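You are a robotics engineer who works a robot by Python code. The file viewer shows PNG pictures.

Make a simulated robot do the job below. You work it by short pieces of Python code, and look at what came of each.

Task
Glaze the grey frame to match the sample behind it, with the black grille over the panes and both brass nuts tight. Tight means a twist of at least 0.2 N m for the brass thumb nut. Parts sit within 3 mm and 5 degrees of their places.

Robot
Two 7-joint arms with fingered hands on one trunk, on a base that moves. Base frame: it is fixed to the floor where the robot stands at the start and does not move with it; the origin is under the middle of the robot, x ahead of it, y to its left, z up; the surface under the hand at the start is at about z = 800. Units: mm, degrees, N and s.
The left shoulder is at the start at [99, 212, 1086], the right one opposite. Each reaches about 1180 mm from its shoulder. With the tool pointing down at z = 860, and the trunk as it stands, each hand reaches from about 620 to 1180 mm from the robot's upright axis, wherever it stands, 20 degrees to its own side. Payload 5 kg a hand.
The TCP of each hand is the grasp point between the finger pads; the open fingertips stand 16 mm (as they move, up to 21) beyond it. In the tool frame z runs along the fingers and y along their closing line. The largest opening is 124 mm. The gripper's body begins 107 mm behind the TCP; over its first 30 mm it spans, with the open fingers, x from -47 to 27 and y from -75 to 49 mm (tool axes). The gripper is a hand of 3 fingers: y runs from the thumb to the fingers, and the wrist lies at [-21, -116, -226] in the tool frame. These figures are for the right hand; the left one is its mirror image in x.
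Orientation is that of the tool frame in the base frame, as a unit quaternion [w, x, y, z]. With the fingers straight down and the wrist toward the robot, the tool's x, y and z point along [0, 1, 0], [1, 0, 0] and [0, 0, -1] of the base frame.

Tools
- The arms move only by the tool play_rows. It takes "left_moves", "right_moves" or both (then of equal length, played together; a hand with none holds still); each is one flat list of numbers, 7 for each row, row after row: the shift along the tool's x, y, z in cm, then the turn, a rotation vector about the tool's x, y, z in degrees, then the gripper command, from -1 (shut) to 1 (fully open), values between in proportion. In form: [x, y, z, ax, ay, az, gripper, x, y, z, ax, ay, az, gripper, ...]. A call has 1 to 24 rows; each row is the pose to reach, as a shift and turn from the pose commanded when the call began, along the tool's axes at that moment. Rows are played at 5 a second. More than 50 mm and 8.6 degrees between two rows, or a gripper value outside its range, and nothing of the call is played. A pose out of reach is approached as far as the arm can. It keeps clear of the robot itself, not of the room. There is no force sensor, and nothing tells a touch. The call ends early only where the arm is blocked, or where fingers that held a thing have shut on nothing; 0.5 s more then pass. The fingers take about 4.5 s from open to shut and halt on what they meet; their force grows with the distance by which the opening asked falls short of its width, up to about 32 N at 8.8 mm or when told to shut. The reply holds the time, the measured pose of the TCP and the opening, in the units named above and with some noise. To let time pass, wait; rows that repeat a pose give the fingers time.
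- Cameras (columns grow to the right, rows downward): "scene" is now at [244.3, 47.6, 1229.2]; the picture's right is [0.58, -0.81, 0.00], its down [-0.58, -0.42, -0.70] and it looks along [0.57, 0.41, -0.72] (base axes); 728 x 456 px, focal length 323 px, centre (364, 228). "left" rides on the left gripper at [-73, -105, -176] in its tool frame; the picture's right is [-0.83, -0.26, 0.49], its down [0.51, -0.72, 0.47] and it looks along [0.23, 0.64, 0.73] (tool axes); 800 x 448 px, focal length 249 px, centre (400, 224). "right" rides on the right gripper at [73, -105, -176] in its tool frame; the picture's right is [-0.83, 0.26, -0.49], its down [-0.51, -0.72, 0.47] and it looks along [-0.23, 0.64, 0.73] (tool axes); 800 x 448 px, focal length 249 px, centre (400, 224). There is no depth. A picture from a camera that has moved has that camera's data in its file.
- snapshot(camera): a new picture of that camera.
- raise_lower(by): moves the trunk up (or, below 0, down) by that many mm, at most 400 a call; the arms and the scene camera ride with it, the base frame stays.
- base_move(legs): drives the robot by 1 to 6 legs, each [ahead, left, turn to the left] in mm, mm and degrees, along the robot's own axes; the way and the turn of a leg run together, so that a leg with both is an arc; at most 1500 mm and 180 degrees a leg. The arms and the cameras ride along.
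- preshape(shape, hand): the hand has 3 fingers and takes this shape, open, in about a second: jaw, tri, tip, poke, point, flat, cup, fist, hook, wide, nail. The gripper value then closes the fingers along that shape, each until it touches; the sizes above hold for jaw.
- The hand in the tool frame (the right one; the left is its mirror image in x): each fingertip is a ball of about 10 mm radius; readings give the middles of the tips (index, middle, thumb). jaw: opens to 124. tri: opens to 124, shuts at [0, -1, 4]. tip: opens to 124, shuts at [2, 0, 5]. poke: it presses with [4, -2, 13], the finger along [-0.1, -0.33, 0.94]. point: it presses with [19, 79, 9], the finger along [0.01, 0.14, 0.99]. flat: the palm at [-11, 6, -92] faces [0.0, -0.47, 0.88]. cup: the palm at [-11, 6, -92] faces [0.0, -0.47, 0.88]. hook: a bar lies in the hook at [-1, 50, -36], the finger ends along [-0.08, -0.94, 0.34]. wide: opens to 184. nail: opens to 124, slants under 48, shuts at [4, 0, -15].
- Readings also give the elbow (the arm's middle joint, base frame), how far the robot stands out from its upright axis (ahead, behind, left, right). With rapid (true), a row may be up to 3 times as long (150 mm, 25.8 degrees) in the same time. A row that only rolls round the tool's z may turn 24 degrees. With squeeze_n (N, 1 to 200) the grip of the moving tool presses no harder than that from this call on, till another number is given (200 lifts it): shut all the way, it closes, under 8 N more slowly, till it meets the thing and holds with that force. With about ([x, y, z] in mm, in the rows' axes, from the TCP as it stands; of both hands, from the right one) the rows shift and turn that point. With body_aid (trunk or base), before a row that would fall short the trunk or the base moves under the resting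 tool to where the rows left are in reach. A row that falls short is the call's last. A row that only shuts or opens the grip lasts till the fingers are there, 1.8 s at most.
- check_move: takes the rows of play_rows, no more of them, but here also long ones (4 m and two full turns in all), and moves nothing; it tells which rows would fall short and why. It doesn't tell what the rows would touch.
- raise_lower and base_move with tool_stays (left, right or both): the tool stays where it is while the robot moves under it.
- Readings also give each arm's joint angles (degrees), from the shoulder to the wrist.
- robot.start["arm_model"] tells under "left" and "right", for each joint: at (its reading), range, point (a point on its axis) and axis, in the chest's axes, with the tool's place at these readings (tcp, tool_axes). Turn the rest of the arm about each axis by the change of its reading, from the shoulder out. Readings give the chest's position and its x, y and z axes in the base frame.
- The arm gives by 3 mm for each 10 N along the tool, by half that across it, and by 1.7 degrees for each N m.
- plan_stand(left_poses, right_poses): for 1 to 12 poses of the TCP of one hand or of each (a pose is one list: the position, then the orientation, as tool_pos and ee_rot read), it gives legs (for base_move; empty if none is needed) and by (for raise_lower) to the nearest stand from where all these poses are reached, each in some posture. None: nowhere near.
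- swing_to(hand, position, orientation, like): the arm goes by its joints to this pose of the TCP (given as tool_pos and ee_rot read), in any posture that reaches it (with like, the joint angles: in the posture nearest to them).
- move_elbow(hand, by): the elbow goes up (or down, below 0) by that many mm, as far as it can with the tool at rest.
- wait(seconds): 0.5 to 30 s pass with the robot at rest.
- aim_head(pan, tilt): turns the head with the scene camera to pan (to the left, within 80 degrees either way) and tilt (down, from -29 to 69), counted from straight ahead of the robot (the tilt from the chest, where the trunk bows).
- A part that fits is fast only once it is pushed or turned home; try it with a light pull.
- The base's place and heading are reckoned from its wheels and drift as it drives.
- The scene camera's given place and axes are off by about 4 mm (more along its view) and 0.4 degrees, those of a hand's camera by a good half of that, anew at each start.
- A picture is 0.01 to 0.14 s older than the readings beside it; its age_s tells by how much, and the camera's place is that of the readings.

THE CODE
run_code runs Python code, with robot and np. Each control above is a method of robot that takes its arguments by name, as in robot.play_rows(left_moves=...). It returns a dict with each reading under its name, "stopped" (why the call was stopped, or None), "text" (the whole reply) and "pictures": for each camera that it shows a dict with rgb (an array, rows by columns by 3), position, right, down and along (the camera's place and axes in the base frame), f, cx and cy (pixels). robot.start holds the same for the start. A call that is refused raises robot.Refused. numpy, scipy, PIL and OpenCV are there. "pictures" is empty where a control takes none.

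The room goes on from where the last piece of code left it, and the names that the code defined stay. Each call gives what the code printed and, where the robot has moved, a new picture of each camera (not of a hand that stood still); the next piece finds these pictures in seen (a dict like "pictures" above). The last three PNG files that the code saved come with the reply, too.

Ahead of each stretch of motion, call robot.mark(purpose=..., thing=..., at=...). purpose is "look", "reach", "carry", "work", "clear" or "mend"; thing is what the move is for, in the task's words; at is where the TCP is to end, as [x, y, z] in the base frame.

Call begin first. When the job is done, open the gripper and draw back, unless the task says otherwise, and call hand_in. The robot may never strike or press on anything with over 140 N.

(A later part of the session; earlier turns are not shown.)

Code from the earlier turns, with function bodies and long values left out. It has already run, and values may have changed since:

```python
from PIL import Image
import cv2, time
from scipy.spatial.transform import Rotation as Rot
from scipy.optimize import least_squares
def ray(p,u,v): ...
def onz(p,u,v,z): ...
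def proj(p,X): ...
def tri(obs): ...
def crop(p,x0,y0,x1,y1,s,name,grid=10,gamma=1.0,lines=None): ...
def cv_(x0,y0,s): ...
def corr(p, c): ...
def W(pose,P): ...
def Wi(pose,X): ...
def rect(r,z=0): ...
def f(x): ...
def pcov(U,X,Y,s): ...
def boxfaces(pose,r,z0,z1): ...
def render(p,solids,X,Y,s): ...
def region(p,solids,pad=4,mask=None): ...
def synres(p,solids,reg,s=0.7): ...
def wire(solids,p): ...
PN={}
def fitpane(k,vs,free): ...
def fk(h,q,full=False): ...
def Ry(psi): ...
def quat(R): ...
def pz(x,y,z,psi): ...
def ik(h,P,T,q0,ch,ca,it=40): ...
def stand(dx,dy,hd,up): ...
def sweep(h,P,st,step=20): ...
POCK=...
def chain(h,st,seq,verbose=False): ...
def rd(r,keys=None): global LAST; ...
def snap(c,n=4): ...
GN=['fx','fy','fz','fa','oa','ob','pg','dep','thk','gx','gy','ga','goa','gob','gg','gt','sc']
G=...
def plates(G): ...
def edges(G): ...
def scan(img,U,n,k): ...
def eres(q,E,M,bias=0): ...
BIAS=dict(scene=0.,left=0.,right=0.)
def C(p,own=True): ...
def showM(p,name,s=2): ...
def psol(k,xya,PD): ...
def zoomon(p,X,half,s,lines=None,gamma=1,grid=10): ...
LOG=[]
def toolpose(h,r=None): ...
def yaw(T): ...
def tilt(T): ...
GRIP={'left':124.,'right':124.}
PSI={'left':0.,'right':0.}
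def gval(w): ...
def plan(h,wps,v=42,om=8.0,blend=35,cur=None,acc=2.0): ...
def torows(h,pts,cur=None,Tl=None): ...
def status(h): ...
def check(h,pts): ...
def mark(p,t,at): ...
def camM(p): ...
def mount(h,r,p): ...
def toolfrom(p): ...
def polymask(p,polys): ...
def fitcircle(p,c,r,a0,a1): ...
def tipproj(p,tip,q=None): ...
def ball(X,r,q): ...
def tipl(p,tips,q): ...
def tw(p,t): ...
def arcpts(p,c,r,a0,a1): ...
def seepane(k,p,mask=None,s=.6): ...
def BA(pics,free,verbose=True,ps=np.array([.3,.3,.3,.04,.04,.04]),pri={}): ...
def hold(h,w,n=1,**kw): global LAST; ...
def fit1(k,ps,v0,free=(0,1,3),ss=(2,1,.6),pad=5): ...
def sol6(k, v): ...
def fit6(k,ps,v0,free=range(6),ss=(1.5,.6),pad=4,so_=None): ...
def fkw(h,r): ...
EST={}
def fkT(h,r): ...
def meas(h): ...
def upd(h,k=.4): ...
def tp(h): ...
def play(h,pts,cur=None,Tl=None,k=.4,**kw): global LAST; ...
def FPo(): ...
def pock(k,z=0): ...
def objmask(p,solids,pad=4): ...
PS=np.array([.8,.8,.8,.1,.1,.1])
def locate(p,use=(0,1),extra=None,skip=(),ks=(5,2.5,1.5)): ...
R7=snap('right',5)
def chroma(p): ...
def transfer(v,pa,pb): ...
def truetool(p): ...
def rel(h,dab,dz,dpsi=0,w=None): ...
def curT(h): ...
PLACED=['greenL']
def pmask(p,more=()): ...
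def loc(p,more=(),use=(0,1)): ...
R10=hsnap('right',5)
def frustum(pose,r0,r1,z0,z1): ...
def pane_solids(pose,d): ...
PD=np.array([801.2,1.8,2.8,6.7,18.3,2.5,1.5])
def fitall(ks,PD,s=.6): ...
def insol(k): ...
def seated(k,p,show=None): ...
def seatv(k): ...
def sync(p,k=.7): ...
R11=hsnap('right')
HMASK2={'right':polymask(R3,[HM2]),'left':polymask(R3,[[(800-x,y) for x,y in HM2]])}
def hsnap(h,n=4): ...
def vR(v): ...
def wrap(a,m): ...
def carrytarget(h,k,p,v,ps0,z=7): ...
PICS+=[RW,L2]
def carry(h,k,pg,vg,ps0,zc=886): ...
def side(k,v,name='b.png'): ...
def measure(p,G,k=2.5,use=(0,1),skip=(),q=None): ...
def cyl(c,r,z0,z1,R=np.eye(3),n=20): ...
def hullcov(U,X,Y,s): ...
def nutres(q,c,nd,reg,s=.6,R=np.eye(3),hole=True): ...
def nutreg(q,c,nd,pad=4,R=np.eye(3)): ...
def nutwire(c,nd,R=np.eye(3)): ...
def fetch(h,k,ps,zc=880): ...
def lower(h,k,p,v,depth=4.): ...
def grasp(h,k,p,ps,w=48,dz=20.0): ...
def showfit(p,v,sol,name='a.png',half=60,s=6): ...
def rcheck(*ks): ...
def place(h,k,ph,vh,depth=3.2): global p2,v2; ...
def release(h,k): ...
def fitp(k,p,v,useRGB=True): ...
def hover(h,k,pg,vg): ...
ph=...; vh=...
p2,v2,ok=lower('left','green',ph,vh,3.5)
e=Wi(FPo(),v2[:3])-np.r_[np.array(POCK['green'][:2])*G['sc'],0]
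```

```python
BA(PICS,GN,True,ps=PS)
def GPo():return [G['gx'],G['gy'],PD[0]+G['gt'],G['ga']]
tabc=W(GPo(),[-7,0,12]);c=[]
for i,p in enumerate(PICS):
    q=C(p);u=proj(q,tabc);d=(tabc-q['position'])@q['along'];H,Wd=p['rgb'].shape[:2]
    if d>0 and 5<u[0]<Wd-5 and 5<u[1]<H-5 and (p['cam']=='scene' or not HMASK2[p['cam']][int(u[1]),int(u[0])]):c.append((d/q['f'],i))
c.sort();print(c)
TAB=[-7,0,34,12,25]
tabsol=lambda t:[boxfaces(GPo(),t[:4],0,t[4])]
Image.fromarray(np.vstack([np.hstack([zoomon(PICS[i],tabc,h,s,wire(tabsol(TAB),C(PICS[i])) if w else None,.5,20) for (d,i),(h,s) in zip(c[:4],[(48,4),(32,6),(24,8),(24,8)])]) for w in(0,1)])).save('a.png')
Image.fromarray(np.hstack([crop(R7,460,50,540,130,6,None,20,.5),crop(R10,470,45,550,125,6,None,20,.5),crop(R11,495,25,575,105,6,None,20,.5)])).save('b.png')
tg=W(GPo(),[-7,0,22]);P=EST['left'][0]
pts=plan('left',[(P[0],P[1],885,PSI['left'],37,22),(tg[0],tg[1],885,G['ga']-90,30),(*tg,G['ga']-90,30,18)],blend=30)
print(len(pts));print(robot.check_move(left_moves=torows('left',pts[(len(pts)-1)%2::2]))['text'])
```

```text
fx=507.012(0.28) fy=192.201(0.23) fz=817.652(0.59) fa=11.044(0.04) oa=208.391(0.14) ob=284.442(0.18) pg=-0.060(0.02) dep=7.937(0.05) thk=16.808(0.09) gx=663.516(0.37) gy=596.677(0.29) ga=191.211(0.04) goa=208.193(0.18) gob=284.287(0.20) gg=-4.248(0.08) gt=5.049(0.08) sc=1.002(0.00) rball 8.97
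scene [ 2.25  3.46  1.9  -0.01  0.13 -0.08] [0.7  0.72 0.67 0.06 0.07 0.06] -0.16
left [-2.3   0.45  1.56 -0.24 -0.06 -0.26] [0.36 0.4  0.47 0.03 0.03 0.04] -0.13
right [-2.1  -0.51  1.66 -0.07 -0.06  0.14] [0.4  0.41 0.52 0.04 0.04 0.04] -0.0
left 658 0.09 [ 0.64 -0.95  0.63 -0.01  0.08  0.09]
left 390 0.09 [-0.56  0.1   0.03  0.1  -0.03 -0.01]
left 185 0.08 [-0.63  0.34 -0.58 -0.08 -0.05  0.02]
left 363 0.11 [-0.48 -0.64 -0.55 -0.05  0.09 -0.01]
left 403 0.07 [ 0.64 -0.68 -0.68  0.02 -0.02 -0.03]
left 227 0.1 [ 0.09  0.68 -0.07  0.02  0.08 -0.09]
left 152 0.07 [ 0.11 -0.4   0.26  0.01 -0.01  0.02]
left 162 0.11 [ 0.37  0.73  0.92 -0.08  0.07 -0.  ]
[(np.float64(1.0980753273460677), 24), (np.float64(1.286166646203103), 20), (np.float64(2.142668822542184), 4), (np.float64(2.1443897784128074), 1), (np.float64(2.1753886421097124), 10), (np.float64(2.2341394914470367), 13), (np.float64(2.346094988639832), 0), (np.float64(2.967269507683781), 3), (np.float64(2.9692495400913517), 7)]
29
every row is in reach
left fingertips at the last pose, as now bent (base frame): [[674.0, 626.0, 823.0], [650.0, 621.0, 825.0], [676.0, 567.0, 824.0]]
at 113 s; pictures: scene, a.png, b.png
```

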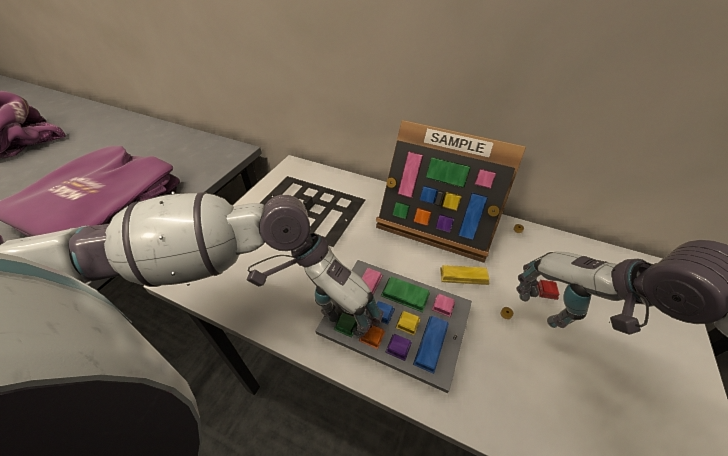

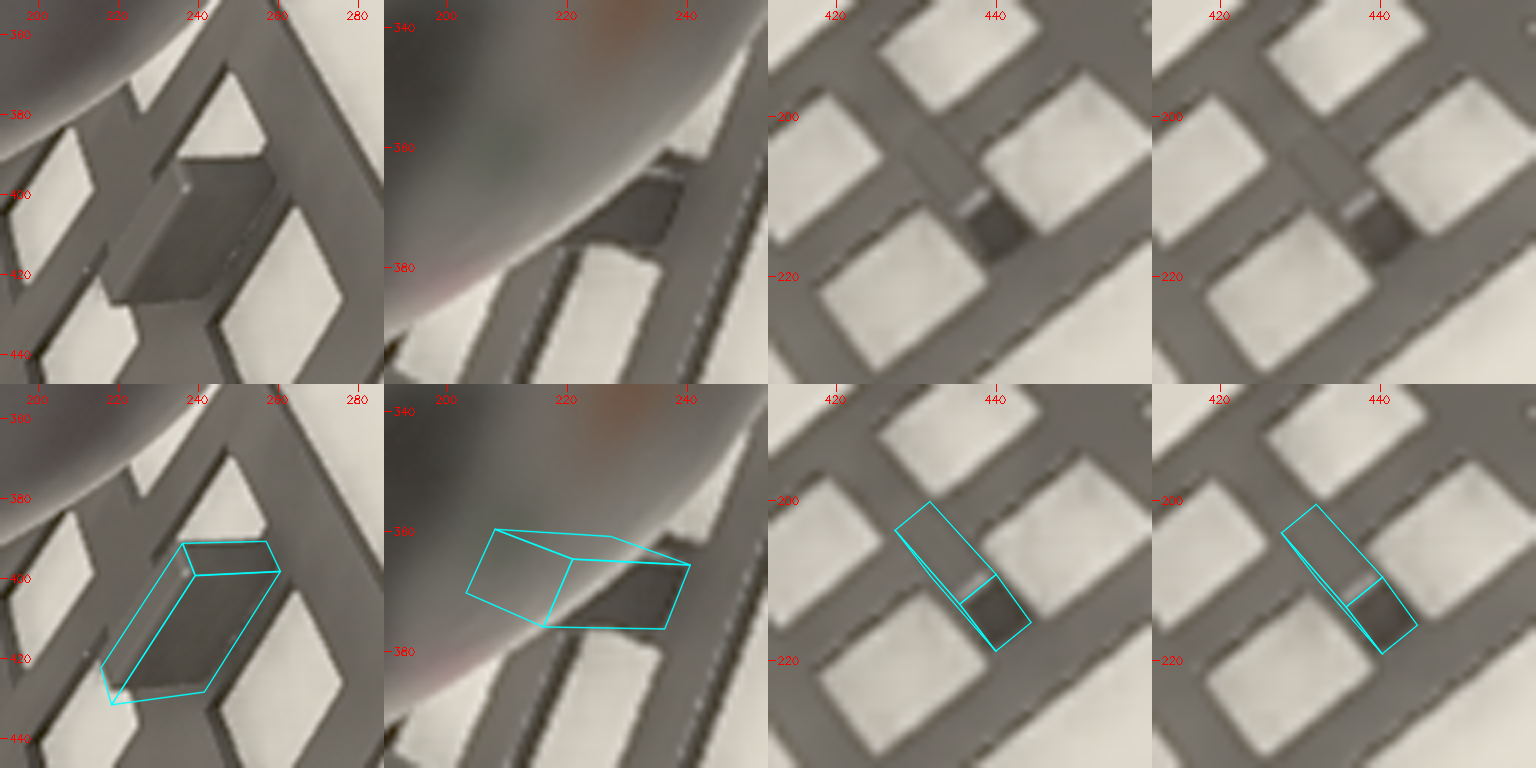

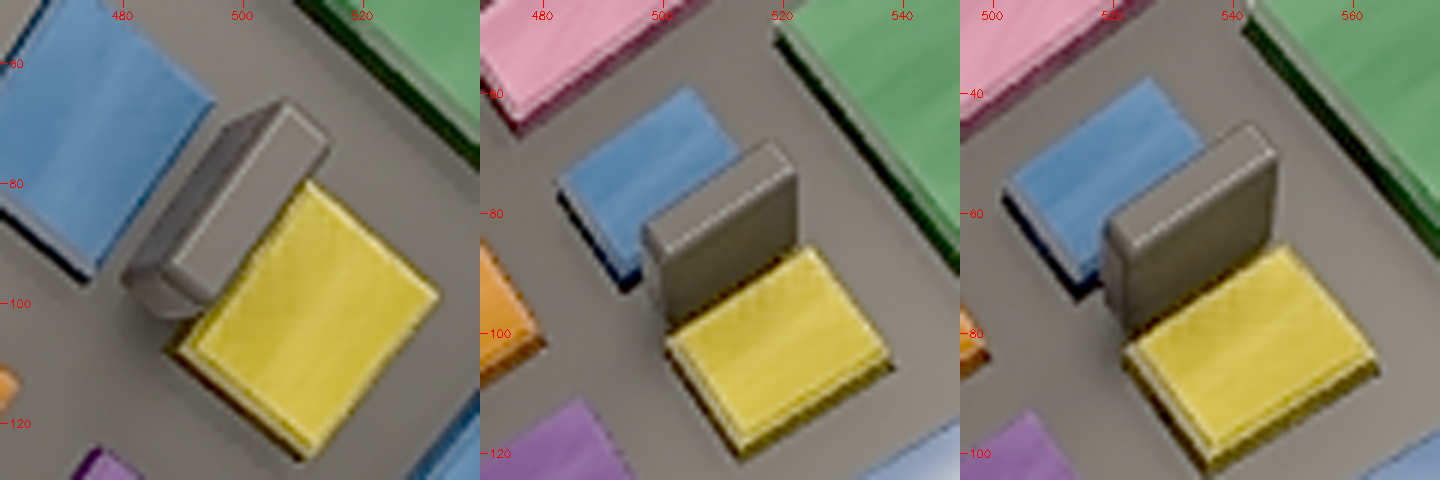

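```python
TAB=[-7,0,32,12,26]
ps=G['ga']-90;tg=W(GPo(),[-7,0,24])-Ry(ps)@[3.3,-.7,0];P=EST['left'][0];ps0=PSI['left']
def ease(n,acc=1.):
    t=np.arange(n)+.5;w=np.minimum(1,np.minimum(t,n-t)/acc);return np.cumsum(w)/w.sum()
u=ease(22,4);ua=ease(22,.9)
pts=[[P[0],P[1],P[2]+8,ps0,37.5],[P[0],P[1],P[2]+26,ps0,37.5]]
for i in range(22):
    z=np.interp(i,[0,1,2,17,19,21],[P[2]+42,884,886,886,878,864]);xy=P[:2]+(tg[:2]-P[:2])*u[i];pts.append([*xy,z,ps0+(ps-ps0)*ua[i],37.5+(28-37.5)*u[i]])
pts=np.array(pts);print(np.abs(np.diff(pts[:,3])).max());check('left',pts)
mark('reach','black grille',tg);r=play('left',pts)
LG=hsnap('left',5);loc(LG);S6=snap('scene',6)
Image.fromarray(np.hstack([zoomon(LG,tabc,90,4,wire(tabsol(TAB),C(LG)) if w else None,.6,20) for w in(0,1)])).save('a.png')
pr=rcheck(*PLACED);crop(pr,80,0,360,230,5,'b.png',20)
```

```text
8.484335985133754
24 rows: every row is in reach
left fingertips at the last pose, as now bent (base frame): [[677.0, 627.0, 859.0], [654.0, 622.0, 861.0], [679.0, 568.0, 860.0]]
 meas-cmd [array([ 1.12, -0.47,  0.3 ]), array([-0.48, -1.6 , -0.42]), array([-0.08, -0.89,  0.6 ])] [array([0.11, 0.01, 0.04]), array([ 0.07, -0.02,  0.02]), array([0.15, 0.01, 0.04])]
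left t 118.8 stop None pos [673.56 598.97 864.06] read [674.6, 598.9, 864.3] psi 101.22 tilt [0.   0.05] w 29.7 
 tips [[-8.0, 24.1, 5.2], [15.6, 23.7, 5.7], [0.9, -25.7, 4.0]] q [46.4, 28.9, 2.3, 89.2, -13.4, -114.8, 80.6] chest [37.0, 0.2, 1303.5]
Traceback (most recent call last):
  File "code28", line 8, in loc
    def loc(p,more=(),use=(0,1)):locate(p,use,pmask(p,more),[(0,k) for k in PLACED])
                                 ~~~~~~^^^^^^^^^^^^^^^^^^^^^^^^^^^^^^^^^^^^^^^^^^^^^
  File "code24", line 14, in locate
    p['d']=least_squares(f,p['d']).x
           ~~~~~~~~~~~~~^^^^^^^^^^
  File "code24", line 12, in f
    e=eres(corr(p,CAL[p['cam']]+d),E,p['M'],BIAS[p['cam']]);c=k/4
  File "code12", line 61, in eres
    I=M[:,:4].astype(int);a=proj(q,E[I[:,0],I[:,1],I[:,2],I[:,3]]);b=proj(q,E[I[:,0],I[:,1],I[:,2],(I[:,3]+1)%4])
      ~^^^^^^
IndexError: too many indices for array: array is 1-dimensional, but 2 were indexed
at 119 s; pictures: scene, left
```

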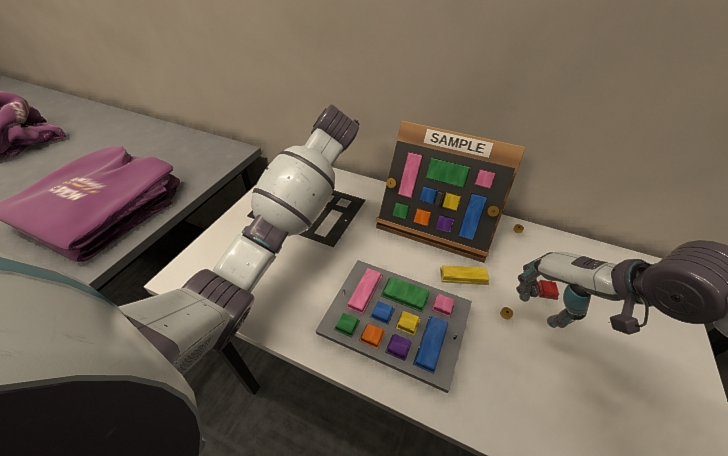

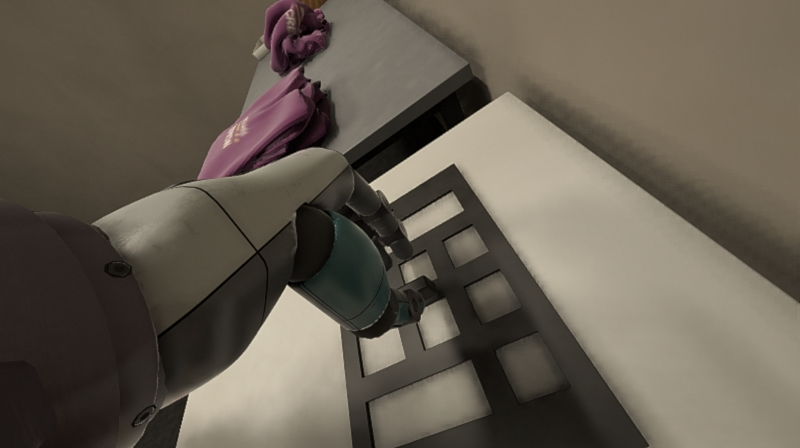

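```python
def objmask(p,solids,pad=4):
    q=C(p);m=np.zeros(p['rgb'].shape[:2],np.uint8)
    if min(((f-q['position'])@q['along']).min() for s in solids for f,n in s)<20:return m
    X,Y,_=region(q,solids,pad);m[Y.astype(int),X.astype(int)]=1;return m
LG=hsnap('left',5);loc(LG);S6=snap('scene',8);loc(S6,use=(0,))
Image.fromarray(np.hstack([zoomon(LG,tabc,90,4,wire(tabsol(TAB),C(LG)) if w else None,.6,20) for w in(0,1)])).save('a.png')
pr=rcheck();crop(pr,80,0,360,230,5,'b.png',20)
SEAT={}
for k in PLACED:
    ps_=[]
    for p in(pr,S6):
        q=chroma(p);m=np.zeros(p['rgb'].shape[:2],np.uint8)
        for j in PLACED:
            if j!=k:m|=objmask(p,insol(j)(seatv(j)),1)
        q['mask']=m;ps_.append(q)
    v,_=fit6(k,ps_,seatv(k),(0,1,2,3),(.9,),2,insol(k));SEAT[k]=v;print(k,Wi(FPo(),v[:3])-np.r_[np.array(POCK[k][:2])*G['sc'],0],round(wrap(v[3]-G['fa'],90),2))
print(truetool(LG)[0],EST['left'][0],tg)
```

```text
located left 565 0.13 [ 0.73 -1.49 -1.69 -0.07 -0.02 -0.09]
 located scene 197 0.17 [-0.15  0.33  0.51 -0.    0.02 -0.01]
 located right 374 0.12 [0.6  0.55 0.13 0.   0.07 0.03]
greenL [-0.24 -0.62 -6.61] -0.0
purple [ 0.05 -0.36 -7.17] 0.07
blueL [-0.52 -0.35 -7.3 ] 0.04
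pink [-0.15  0.49 -7.19] -0.85
yellow [-0.92 -0.48 -6.84] 0.15
blue [-0.88  0.55 -6.8 ] 0.24
orange [-0.53 -0.45 -6.91] -0.32
pinkL [-0.75  0.44 -6.09] 0.11
green [-0.24  0.34 -6.14] 0.39
[674.67 597.66 865.08] [673.56 598.97 864.06] [673.48 599.37 829.89]
at 119 s; pictures: a.png, b.png
```

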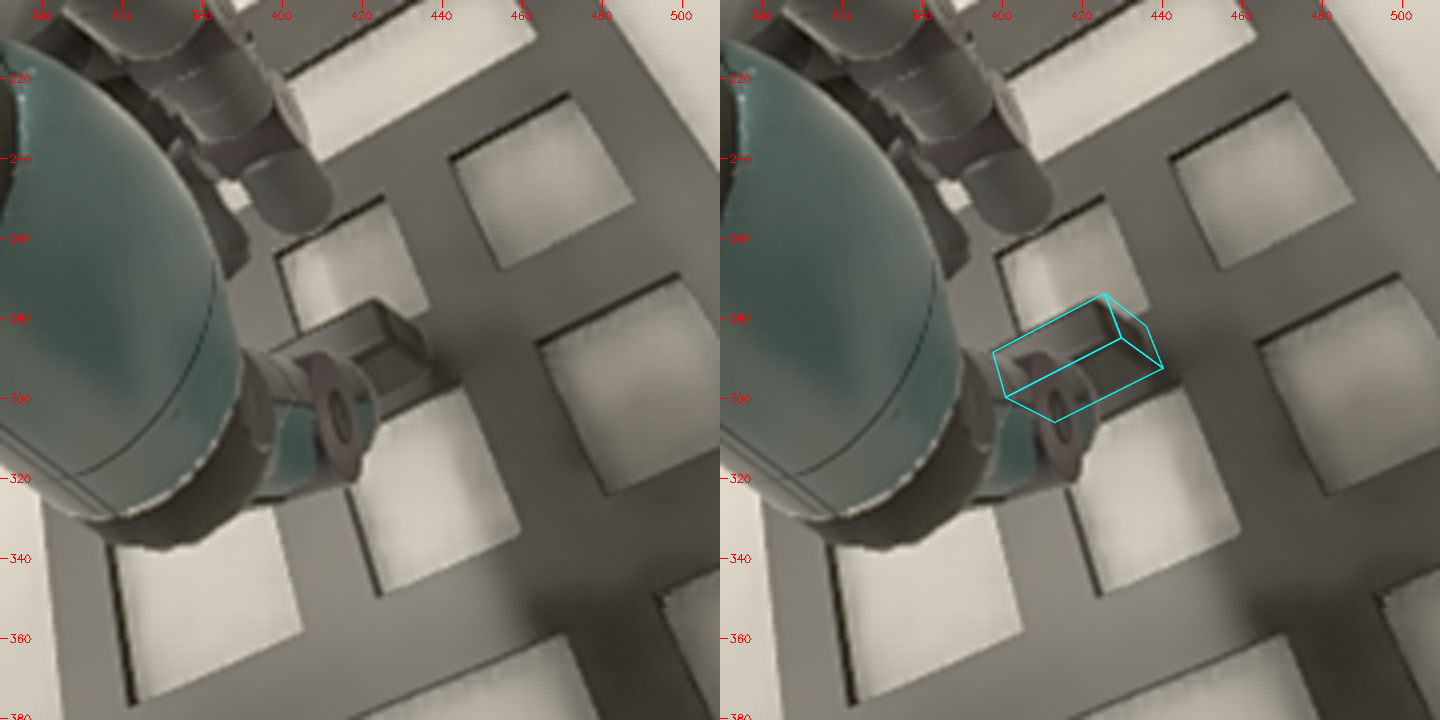

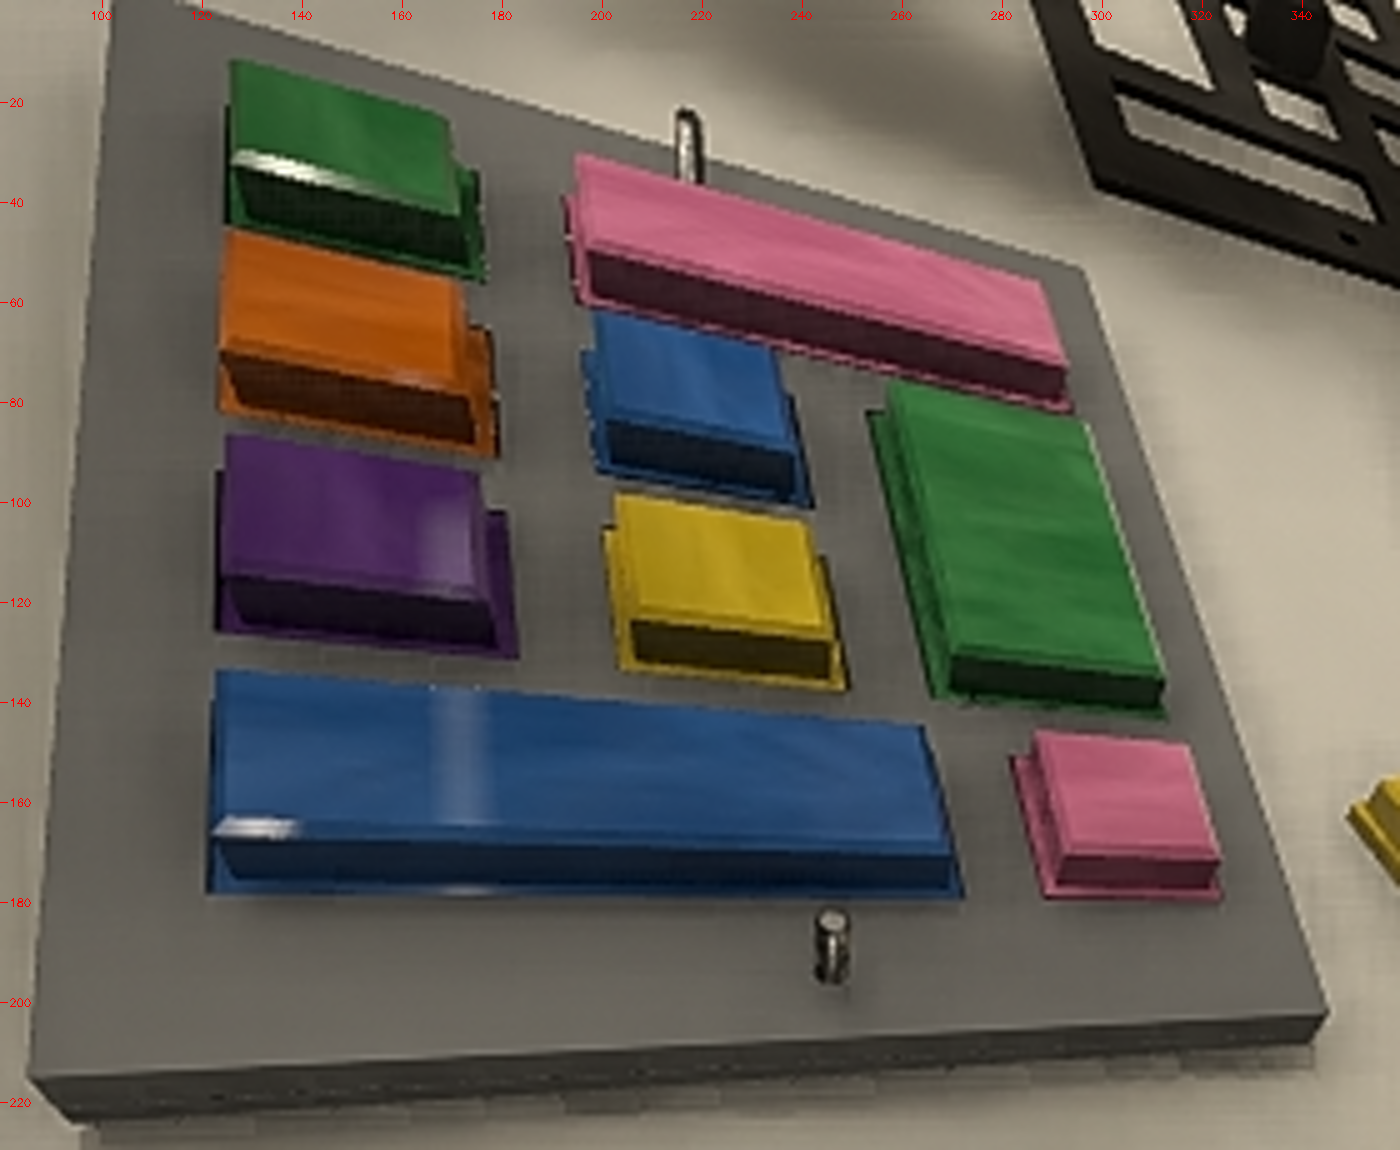

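```python
TAB=[-7,0,30,12,26];PICS.append(LG);sync(LG)
ps=G['ga']-90;tg=W(GPo(),[-7,0,24])-Ry(ps)@[3.7,-.7,0]
pts=plan('left',[(*tg,ps,28)],v=14,acc=1.2);check('left',pts);mark('reach','black grille',tg);play('left',pts)
LG2=hsnap('left',5);loc(LG2);P,T=truetool(LG2);o=T.T@(W(GPo(),[-7,0,20])-P);print(o,yaw(T));sync(LG2)
if abs(o[0]-3.7)<1.0:
    hold('left',0,1,squeeze_n=14);LG3=hsnap('left',5);LG3['d']=LG2['d'].copy();loc(LG3)
    Image.fromarray(np.hstack([zoomon(p,tabc,60,6,wire(tabsol(TAB),C(p)),.6,20) for p in(LG2,LG3)])).save('a.png')
```

```text
4 rows: every row is in reach
left fingertips at the last pose, as now bent (base frame): [[677.0, 625.0, 824.0], [654.0, 620.0, 824.0], [679.0, 575.0, 826.0]]
 meas-cmd [array([ 1.02,  0.96, -1.09]), array([-1.08, -1.12, -1.26]), array([-0.44,  0.29, -1.27])] [array([ 0.22,  0.14, -0.08]), array([0.1 , 0.24, 0.16]), array([0.19, 0.21, 0.03])]
left t 119.8 stop None pos [673.81 599.46 829.41] read [674.9, 600.4, 828.8] psi 101.23 tilt [-0.08  0.07] w 29.7 
 tips [[-8.0, 24.1, 5.2], [15.6, 23.7, 5.7], [0.9, -25.7, 4.0]] q [44.9, 27.8, 2.5, 86.8, -13.9, -111.4, 82.0] chest [37.4, -0.1, 1303.5]
 located left 552 0.13 [ 1.03 -1.66 -0.86  0.01  0.08 -0.01]
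[ 4.57 -0.13  3.51] 101.33900697991126
left t 121.4 stop None pos [674.54 599.18 829.4 ] read [674.6, 600.5, 828.8] psi 101.31 tilt [-0.14  0.08] w 11.8 
 tips [[-9.5, 13.0, 5.3], [14.9, 14.2, 4.2], [-0.8, -15.7, 3.4]] q [44.9, 27.8, 2.5, 86.9, -13.9, -111.4, 82.0] chest [37.2, 0.0, 1303.5]
 located left 543 0.13 [ 0.95 -1.74 -0.8   0.01  0.09 -0.02]
at 121 s; pictures: scene, left, a.png
```

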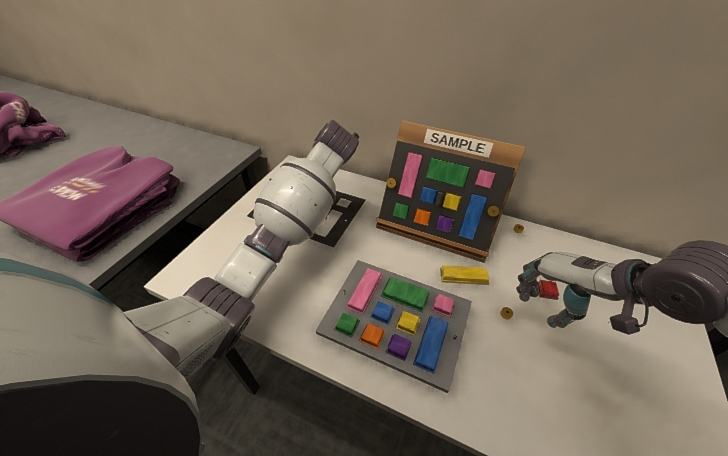

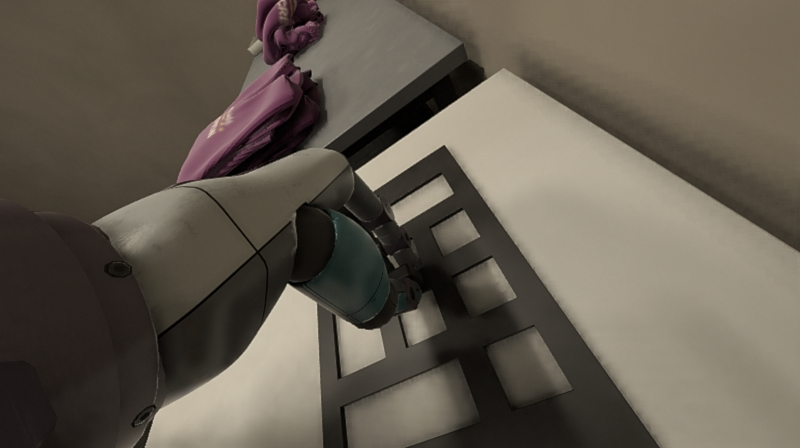

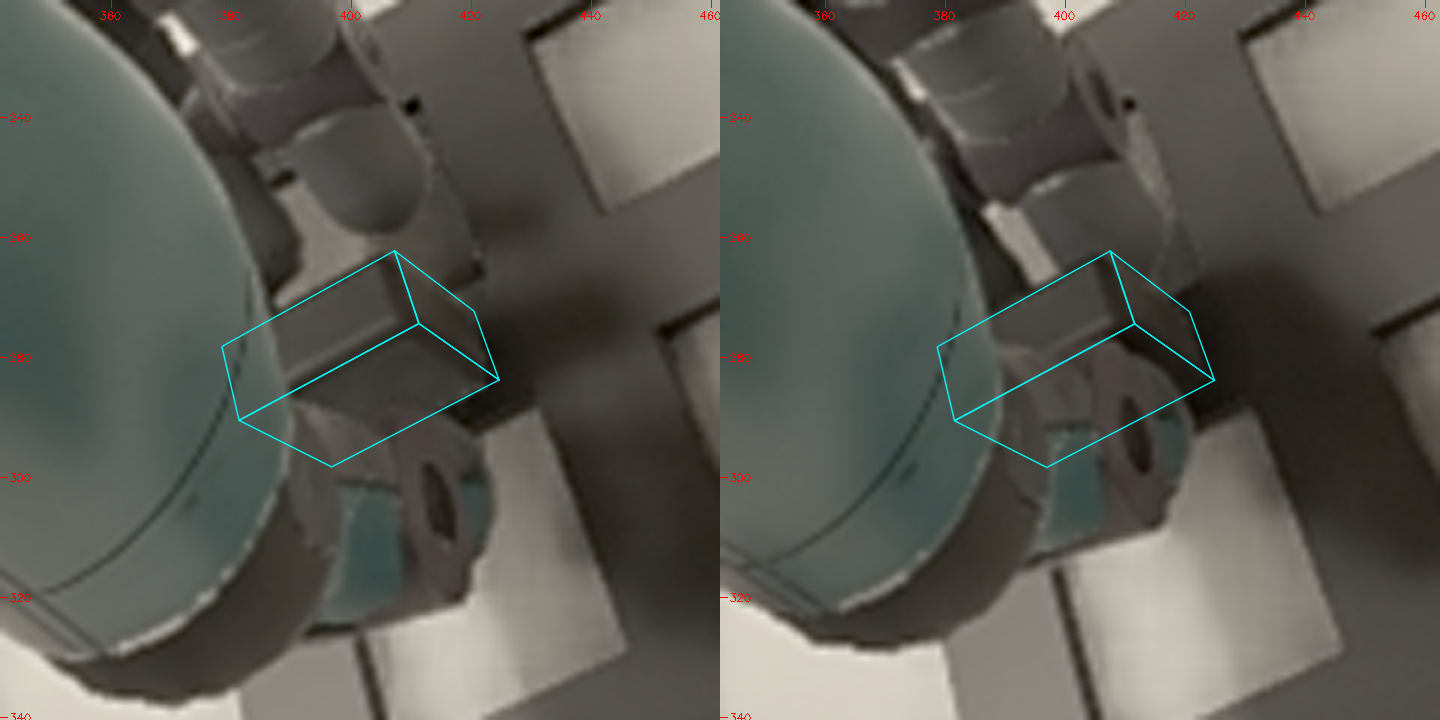

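```python
def gedges(v):
    R=vR(v);L=np.array([[rect([0,0,G['goa'],G['gob']],z) for z in(G['gt'],0)]]+[[rect(np.array(r)*G['sc']+[0,0,G['gg'],G['gg']],z) for z in(G['gt'],0)] for r in POCK.values()])
    return L@R.T+v[:3]
GV=np.array([G['gx'],G['gy'],PD[0],G['ga'],0,0]);GV0=GV.copy()
_edges=edges
def edges(G):
    E=_edges(G);E[1]=gedges(GV);return E
def fitgrille(ps_,ks=(6,3,1.5)):
    global GV
    for k in ks:
        Ms=[measure(p,G,k,(1,)) for p in ps_];E=edges(G);qs=[C(p) for p in ps_];g0=GV.copy()
        def f(v):
            E[1]=gedges(v);e=np.concatenate([eres(q,E,M,BIAS[q['cam']]) for q,M in zip(qs,Ms)]);c=k/4;return np.r_[np.sign(e)*np.sqrt(np.log1p((e/c)**2))*c/.5,(v-g0)/5]
        r=least_squares(f,GV);GV=r.x
    print(' grille',GV,[len(M) for M in Ms],np.median(abs(r.fun*.5)).round(2),'sd',np.sqrt(np.diag(np.linalg.inv(r.jac.T@r.jac))));return GV.copy()
def gwire(v,lev=0):return [np.vstack([f,f[:1]]) for f in gedges(v)[:,lev]]
P=EST['left'][0];pts=plan('left',[(P[0]-4,P[1]-2,862,PSI['left'],0)],v=9,acc=1.5);check('left',pts)
mark('carry','black grille',W(FPo(),[-11,0,29]));play('left',pts)
LG4=hsnap('left',5);GV=transfer(GV0,LG3,LG4);print(GV);g4=fitgrille([LG4])
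crop(C(LG4),280,120,640,448,3,'a.png',20,.7,gwire(GV))
```

```text
6 rows: every row is in reach
left fingertips at the last pose, as now bent (base frame): [[676.0, 612.0, 857.0], [653.0, 609.0, 858.0], [673.0, 582.0, 859.0]]
 meas-cmd [array([-0.94,  2.72, -0.7 ]), array([-0.74,  0.8 , -0.76]), array([-1.03,  0.81,  0.21])] [array([ 0.23,  0.02, -0.08]), array([0.13, 0.09, 0.06]), array([ 0.21, -0.03,  0.06])]
left t 123.2 stop None pos [670.18 597.76 861.83] read [669.6, 599.9, 861.3] psi 101.22 tilt [-0.01  0.08] w 10.0 
 tips [[-7.8, 12.7, 5.4], [14.7, 13.2, 4.6], [-0.8, -15.7, 3.4]] q [45.8, 28.5, 3.0, 89.8, -14.0, -114.7, 80.2] chest [37.2, -0.3, 1303.2]
[ 658.71  595.48  832.71 -168.84   -0.01    0.01]
 grille [ 660.    594.41  831.45 -167.68    1.71    2.97] [456] 0.1 sd [0.06 0.04 0.09 0.03 0.06 0.06]
at 123 s; pictures: scene, left, a.png
```

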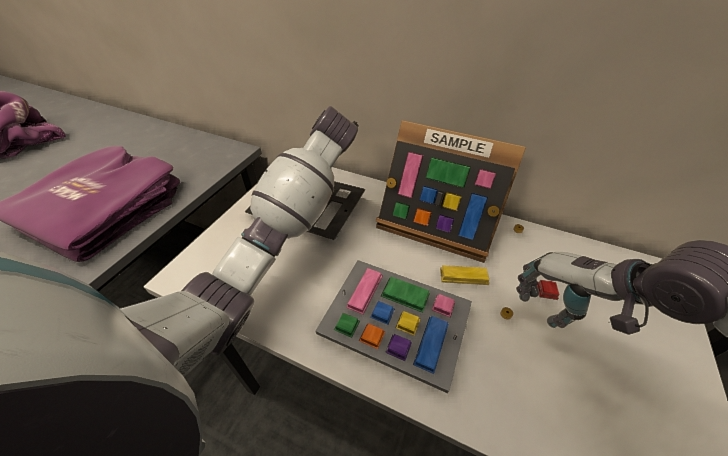

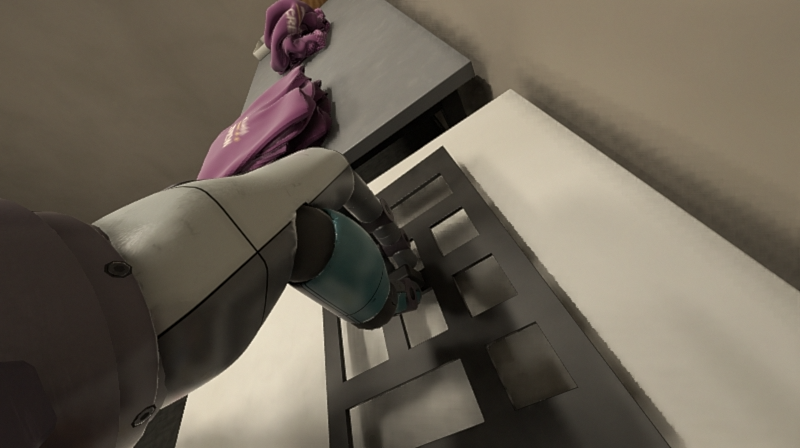

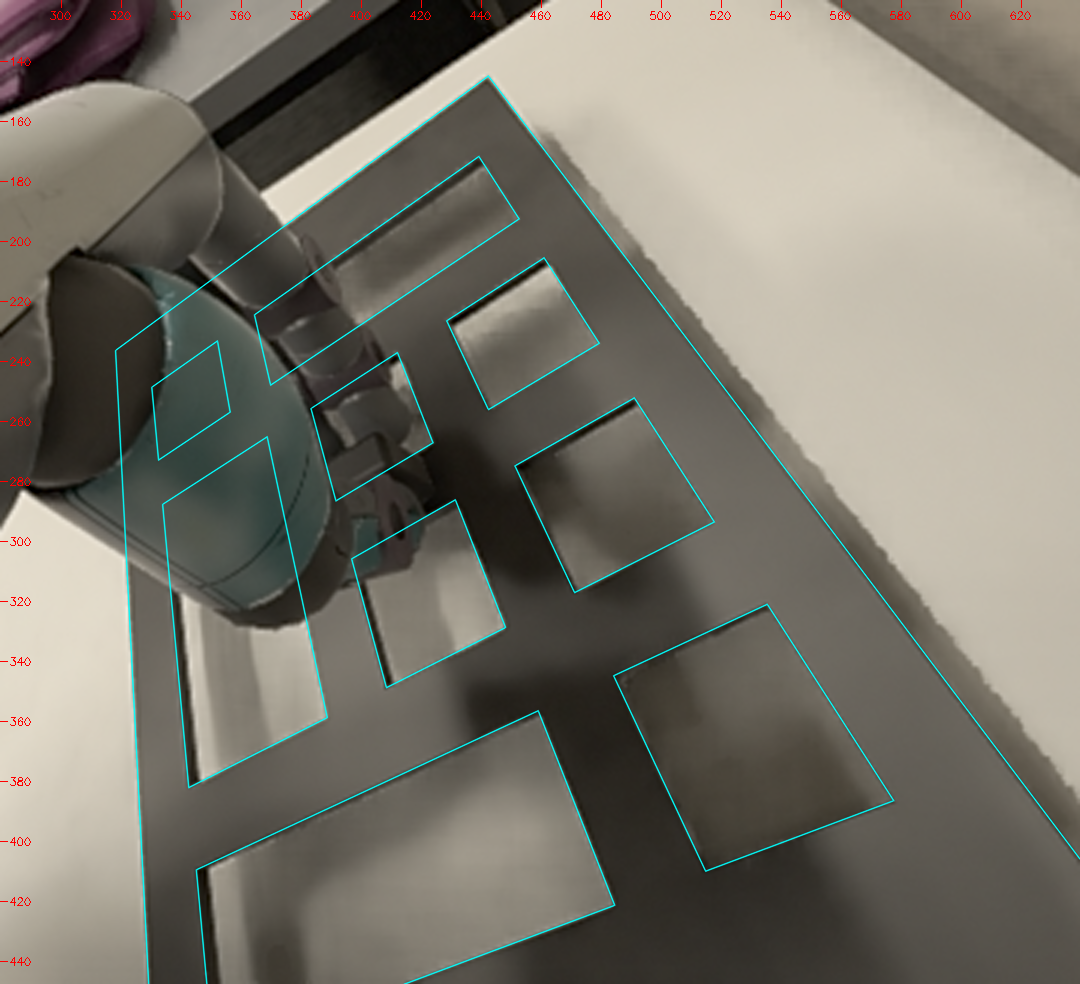

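```python
def rowsP(h,poses,ws):
    P,T=EST[h];out=[]
    for (p,R),w in zip(poses,ws):out+=list(T.T@(p-P)/10)+list(np.degrees(Rot.from_matrix(T.T@R).as_rotvec()))+[gval(w)]
    return [float(round(a,4)) for a in out]
def playP(h,poses,ws,psi=None,k=.4,quiet=False,**kw):
    global LAST
    rows=rowsP(h,poses,ws);r=robot.play_rows(**{h+'_moves':rows},**kw);LAST=r;GRIP[h]=ws[-1];EST[h]=poses[-1]
    y=yaw(poses[-1][1]);PSI[h]=y+360*round(((PSI[h] if psi is None else psi)-y)/360)
    LOG.append((h,poses[-1],{k:v for k,v in r.items() if k!='pictures'},rows));upd(h,1 if r['stopped'] else k);status(h);return r
def toolfor(h,g_now,g):
    P,T=EST[h];D=vR(g)@vR(g_now).T;return g[:3]+D@(P-g_now[:3]),D@T
from scipy.interpolate import CubicSpline,PchipInterpolator
K=np.array([g4[:3],[600,572,856],[535,510,868],[492,410,870],[492,290,870],[505,205,868],[G['fx'],G['fy'],853]])
s=np.r_[0,np.cumsum(np.linalg.norm(np.diff(K,axis=0),axis=1))];sp=PchipInterpolator(s/s[-1],K)
u=ease(24,5);ua=np.r_[ease(23,1.6),1];gs=[np.r_[sp(u[i]),g4[3]+360+(G['fa']-g4[3]-360)*ua[i],g4[4:]*max(0,1-(i+1)/9)] for i in range(24)]
for g in gs[::2]:
    c=Wi(FPo(),np.concatenate([np.linspace(a,b,20) for a,b in zip(gedges(g)[0,1],np.roll(gedges(g)[0,1],1,0))]));print(g,np.hypot(np.maximum(0,228-c[:,0]),np.maximum(0,abs(c[:,1])-152)).min().round(0),end=' | ')
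poses=[toolfor('left',g4,g) for g in gs];txt=robot.check_move(left_moves=rowsP('left',poses,[0]*24))['text'];print(txt)
if 'every row is in reach' in txt:
    playP('left',poses,[0]*24,-79)
```

```text
[657.56 593.94 832.63 189.69   1.52   2.64] 69.0 | [638.41 588.9  841.65 173.35   1.14   1.98] 45.0 | [602.87 573.55 855.25 156.49   0.76   1.32] 62.0 | [562.06 542.68 864.29 139.62   0.38   0.66] 105.0 | [529.87 502.18 868.31 122.76   0.     0.  ] 87.0 | [503.25 455.46 869.58 105.9    0.     0.  ] 34.0 | [492.   405.32 870.    89.03   0.     0.  ] 68.0 | [492.   353.73 870.    72.17   0.     0.  ] 48.0 | [492.   301.13 870.    55.31   0.     0.  ] 48.0 | [496.82 247.13 869.65  38.45   0.     0.  ] 70.0 | [504.55 207.74 868.19  21.58   0.     0.  ] 99.0 | [506.77 193.72 855.44  11.04   0.     0.  ] 124.0 | left hand would fall short: row 23, 24 (row 23: joint 2, 6 at its end (1 is at the shoulder); short by 4.0 mm and 186.0 degrees; another posture of the arm reaches the last pose; with body_aid the robot looks for a place from which the rows are in reach)
left fingertips at the last pose, as now bent (base frame): [[488.0, 176.0, 877.0], [510.0, 180.0, 879.0], [490.0, 206.0, 879.0]]
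at 123 s; pictures: scene
```

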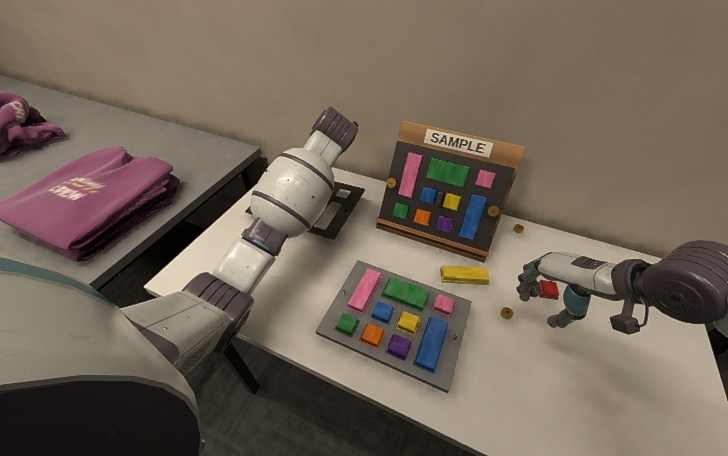

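```python
def rowsP(h,poses,ws):
    P,T=EST[h];out=[];prev=np.zeros(3)
    for (p,R),w in zip(poses,ws):
        rv=np.degrees(Rot.from_matrix(T.T@R).as_rotvec());alt=rv*(1-360/(np.linalg.norm(rv)+1e-9))
        if np.linalg.norm(alt-prev)<np.linalg.norm(rv-prev) and np.linalg.norm(rv)>1:rv=alt
        prev=rv;out+=list(T.T@(p-P)/10)+list(rv)+[gval(w)]
    return [float(round(a,4)) for a in out]
K=np.array([g4[:3],[597,574,856],[528,514,868],[484,412,870],[486,290,870],[504,205,868],[G['fx'],G['fy'],853]])
s=np.r_[0,np.cumsum(np.linalg.norm(np.diff(K,axis=0),axis=1))];sp=PchipInterpolator(s/s[-1],K)
gs=[np.r_[sp(u[i]),g4[3]+360+(G['fa']-g4[3]-360)*ua[i],g4[4:]*max(0,1-(i+1)/9)] for i in range(24)]
poses=[toolfor('left',g4,g) for g in gs];txt=robot.check_move(left_moves=rowsP('left',poses,[0]*24))['text'];print(txt)
if 'every row is in reach' in txt:
    mark('carry','black grille',W(FPo(),[-11,0,29]));playP('left',poses,[0]*24,-79)
```

```text
every row is in reach
left fingertips at the last pose, as now bent (base frame): [[488.0, 176.0, 877.0], [510.0, 180.0, 879.0], [490.0, 206.0, 879.0]]
 meas-cmd [array([-1.96,  1.75,  0.79]), array([-2.78,  0.89,  0.28]), array([-4.04,  0.08, -0.55])] [array([-0.13, -0.08, -0.34]), array([-0.23, -0.11, -0.23]), array([-0.14,  0.04, -0.32])]
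left t 128.5 stop None pos [493.89 190.01 882.88] read [493.1, 191.4, 883.6] psi -80.13 tilt [ 3.27 -1.25] w 9.9 
 tips [[-7.8, 12.7, 5.4], [14.7, 13.2, 4.6], [-0.8, -16.4, 2.8]] q [32.0, 52.3, -21.0, 126.9, 76.9, -73.2, -39.0] chest [37.0, -0.6, 1303.5]
at 128 s; pictures: scene, left
```

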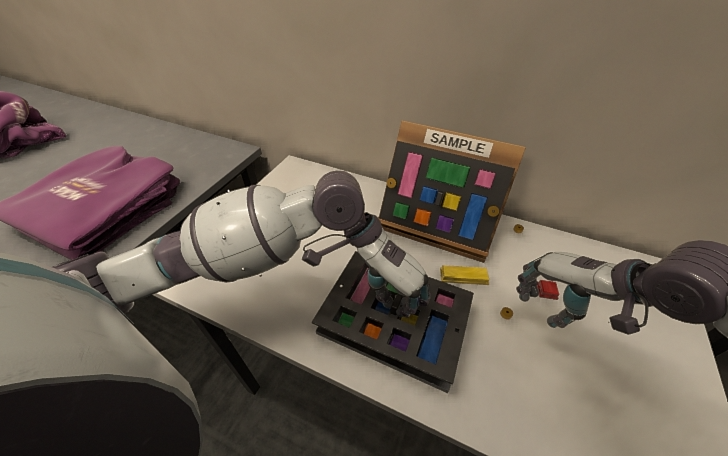

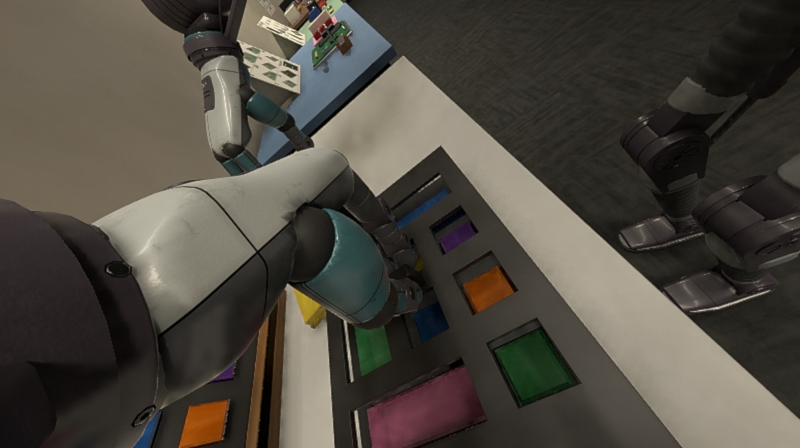

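```python
PR0=pr;SR0=S6
LG5=hsnap('left',5);RG=hsnap('right',6);SG=snap('scene',8)
def flow(a,b,boxes):
    A=a['rgb'].mean(-1).astype(np.float32);B=b['rgb'].mean(-1).astype(np.float32);out=[]
    for (x,y,r) in boxes:
        w=np.array([[1,0,4],[0,1,4]],np.float32)
        try:cc,w=cv2.findTransformECC(A[y-r:y+r,x-r:x+r].copy(),B[y-r-4:y+r+4,x-r-4:x+r+4].copy(),w,cv2.MOTION_TRANSLATION,(3,50,1e-5),None,3);out.append([w[0,2]-4,w[1,2]-4,cc])
        except Exception as e:out.append([np.nan]*3)
    return np.array(out)
RB=[(367,261,18),(368,162,14),(428,113,18),(498,134,14),(532,85,22),(403,64,16),(424,22,14),(615,92,20)]
SB=[(400,211,12),(484,178,12),(445,224,12),(445,143,20),(507,313,10),(150,288,12),(683,267,12),(290,160,10)]
print(flow(PR0,RG,RB));print(flow(SR0,SG,SB));print(RG['position']-PR0['position'],SG['position']-SR0['position'])
RG['d']=PR0['d'].copy();SG['d']=SR0['d'].copy()
GV=transfer(g4,LG4,LG5);print(GV)
crop(C(RG),40,0,400,240,4,'a.png',20,.7,gwire(GV));crop(C(SG),295,235,495,405,7,'b.png',20,.7,gwire(GV))
```

```text
[[ 0.04  0.05  1.  ]
 [ 0.07 -0.15  0.99]
 [ 0.16 -0.12  0.99]
 [ 0.17 -0.08  1.  ]
 [ 0.15 -0.1   1.  ]
 [ 0.08  0.11  0.98]
 [ 0.15 -0.15  1.  ]
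 [ 0.24 -0.08  1.  ]]
[[-0.06 -0.11  0.93]
 [ 0.03  0.07  1.  ]
 [ 0.17 -0.1   0.98]
 [ 0.08  0.04  1.  ]
 [ 0.04  0.03  1.  ]
 [15.64  7.88  0.72]
 [-0.59  0.04  1.  ]
 [  nan   nan   nan]]
[ 0.4 -0.1 -0.3] [ 0.5 -0.2  0.2]
[503.86 193.18 853.84  10.76  -0.18  -0.01]
at 128 s; pictures: a.png, b.png
```

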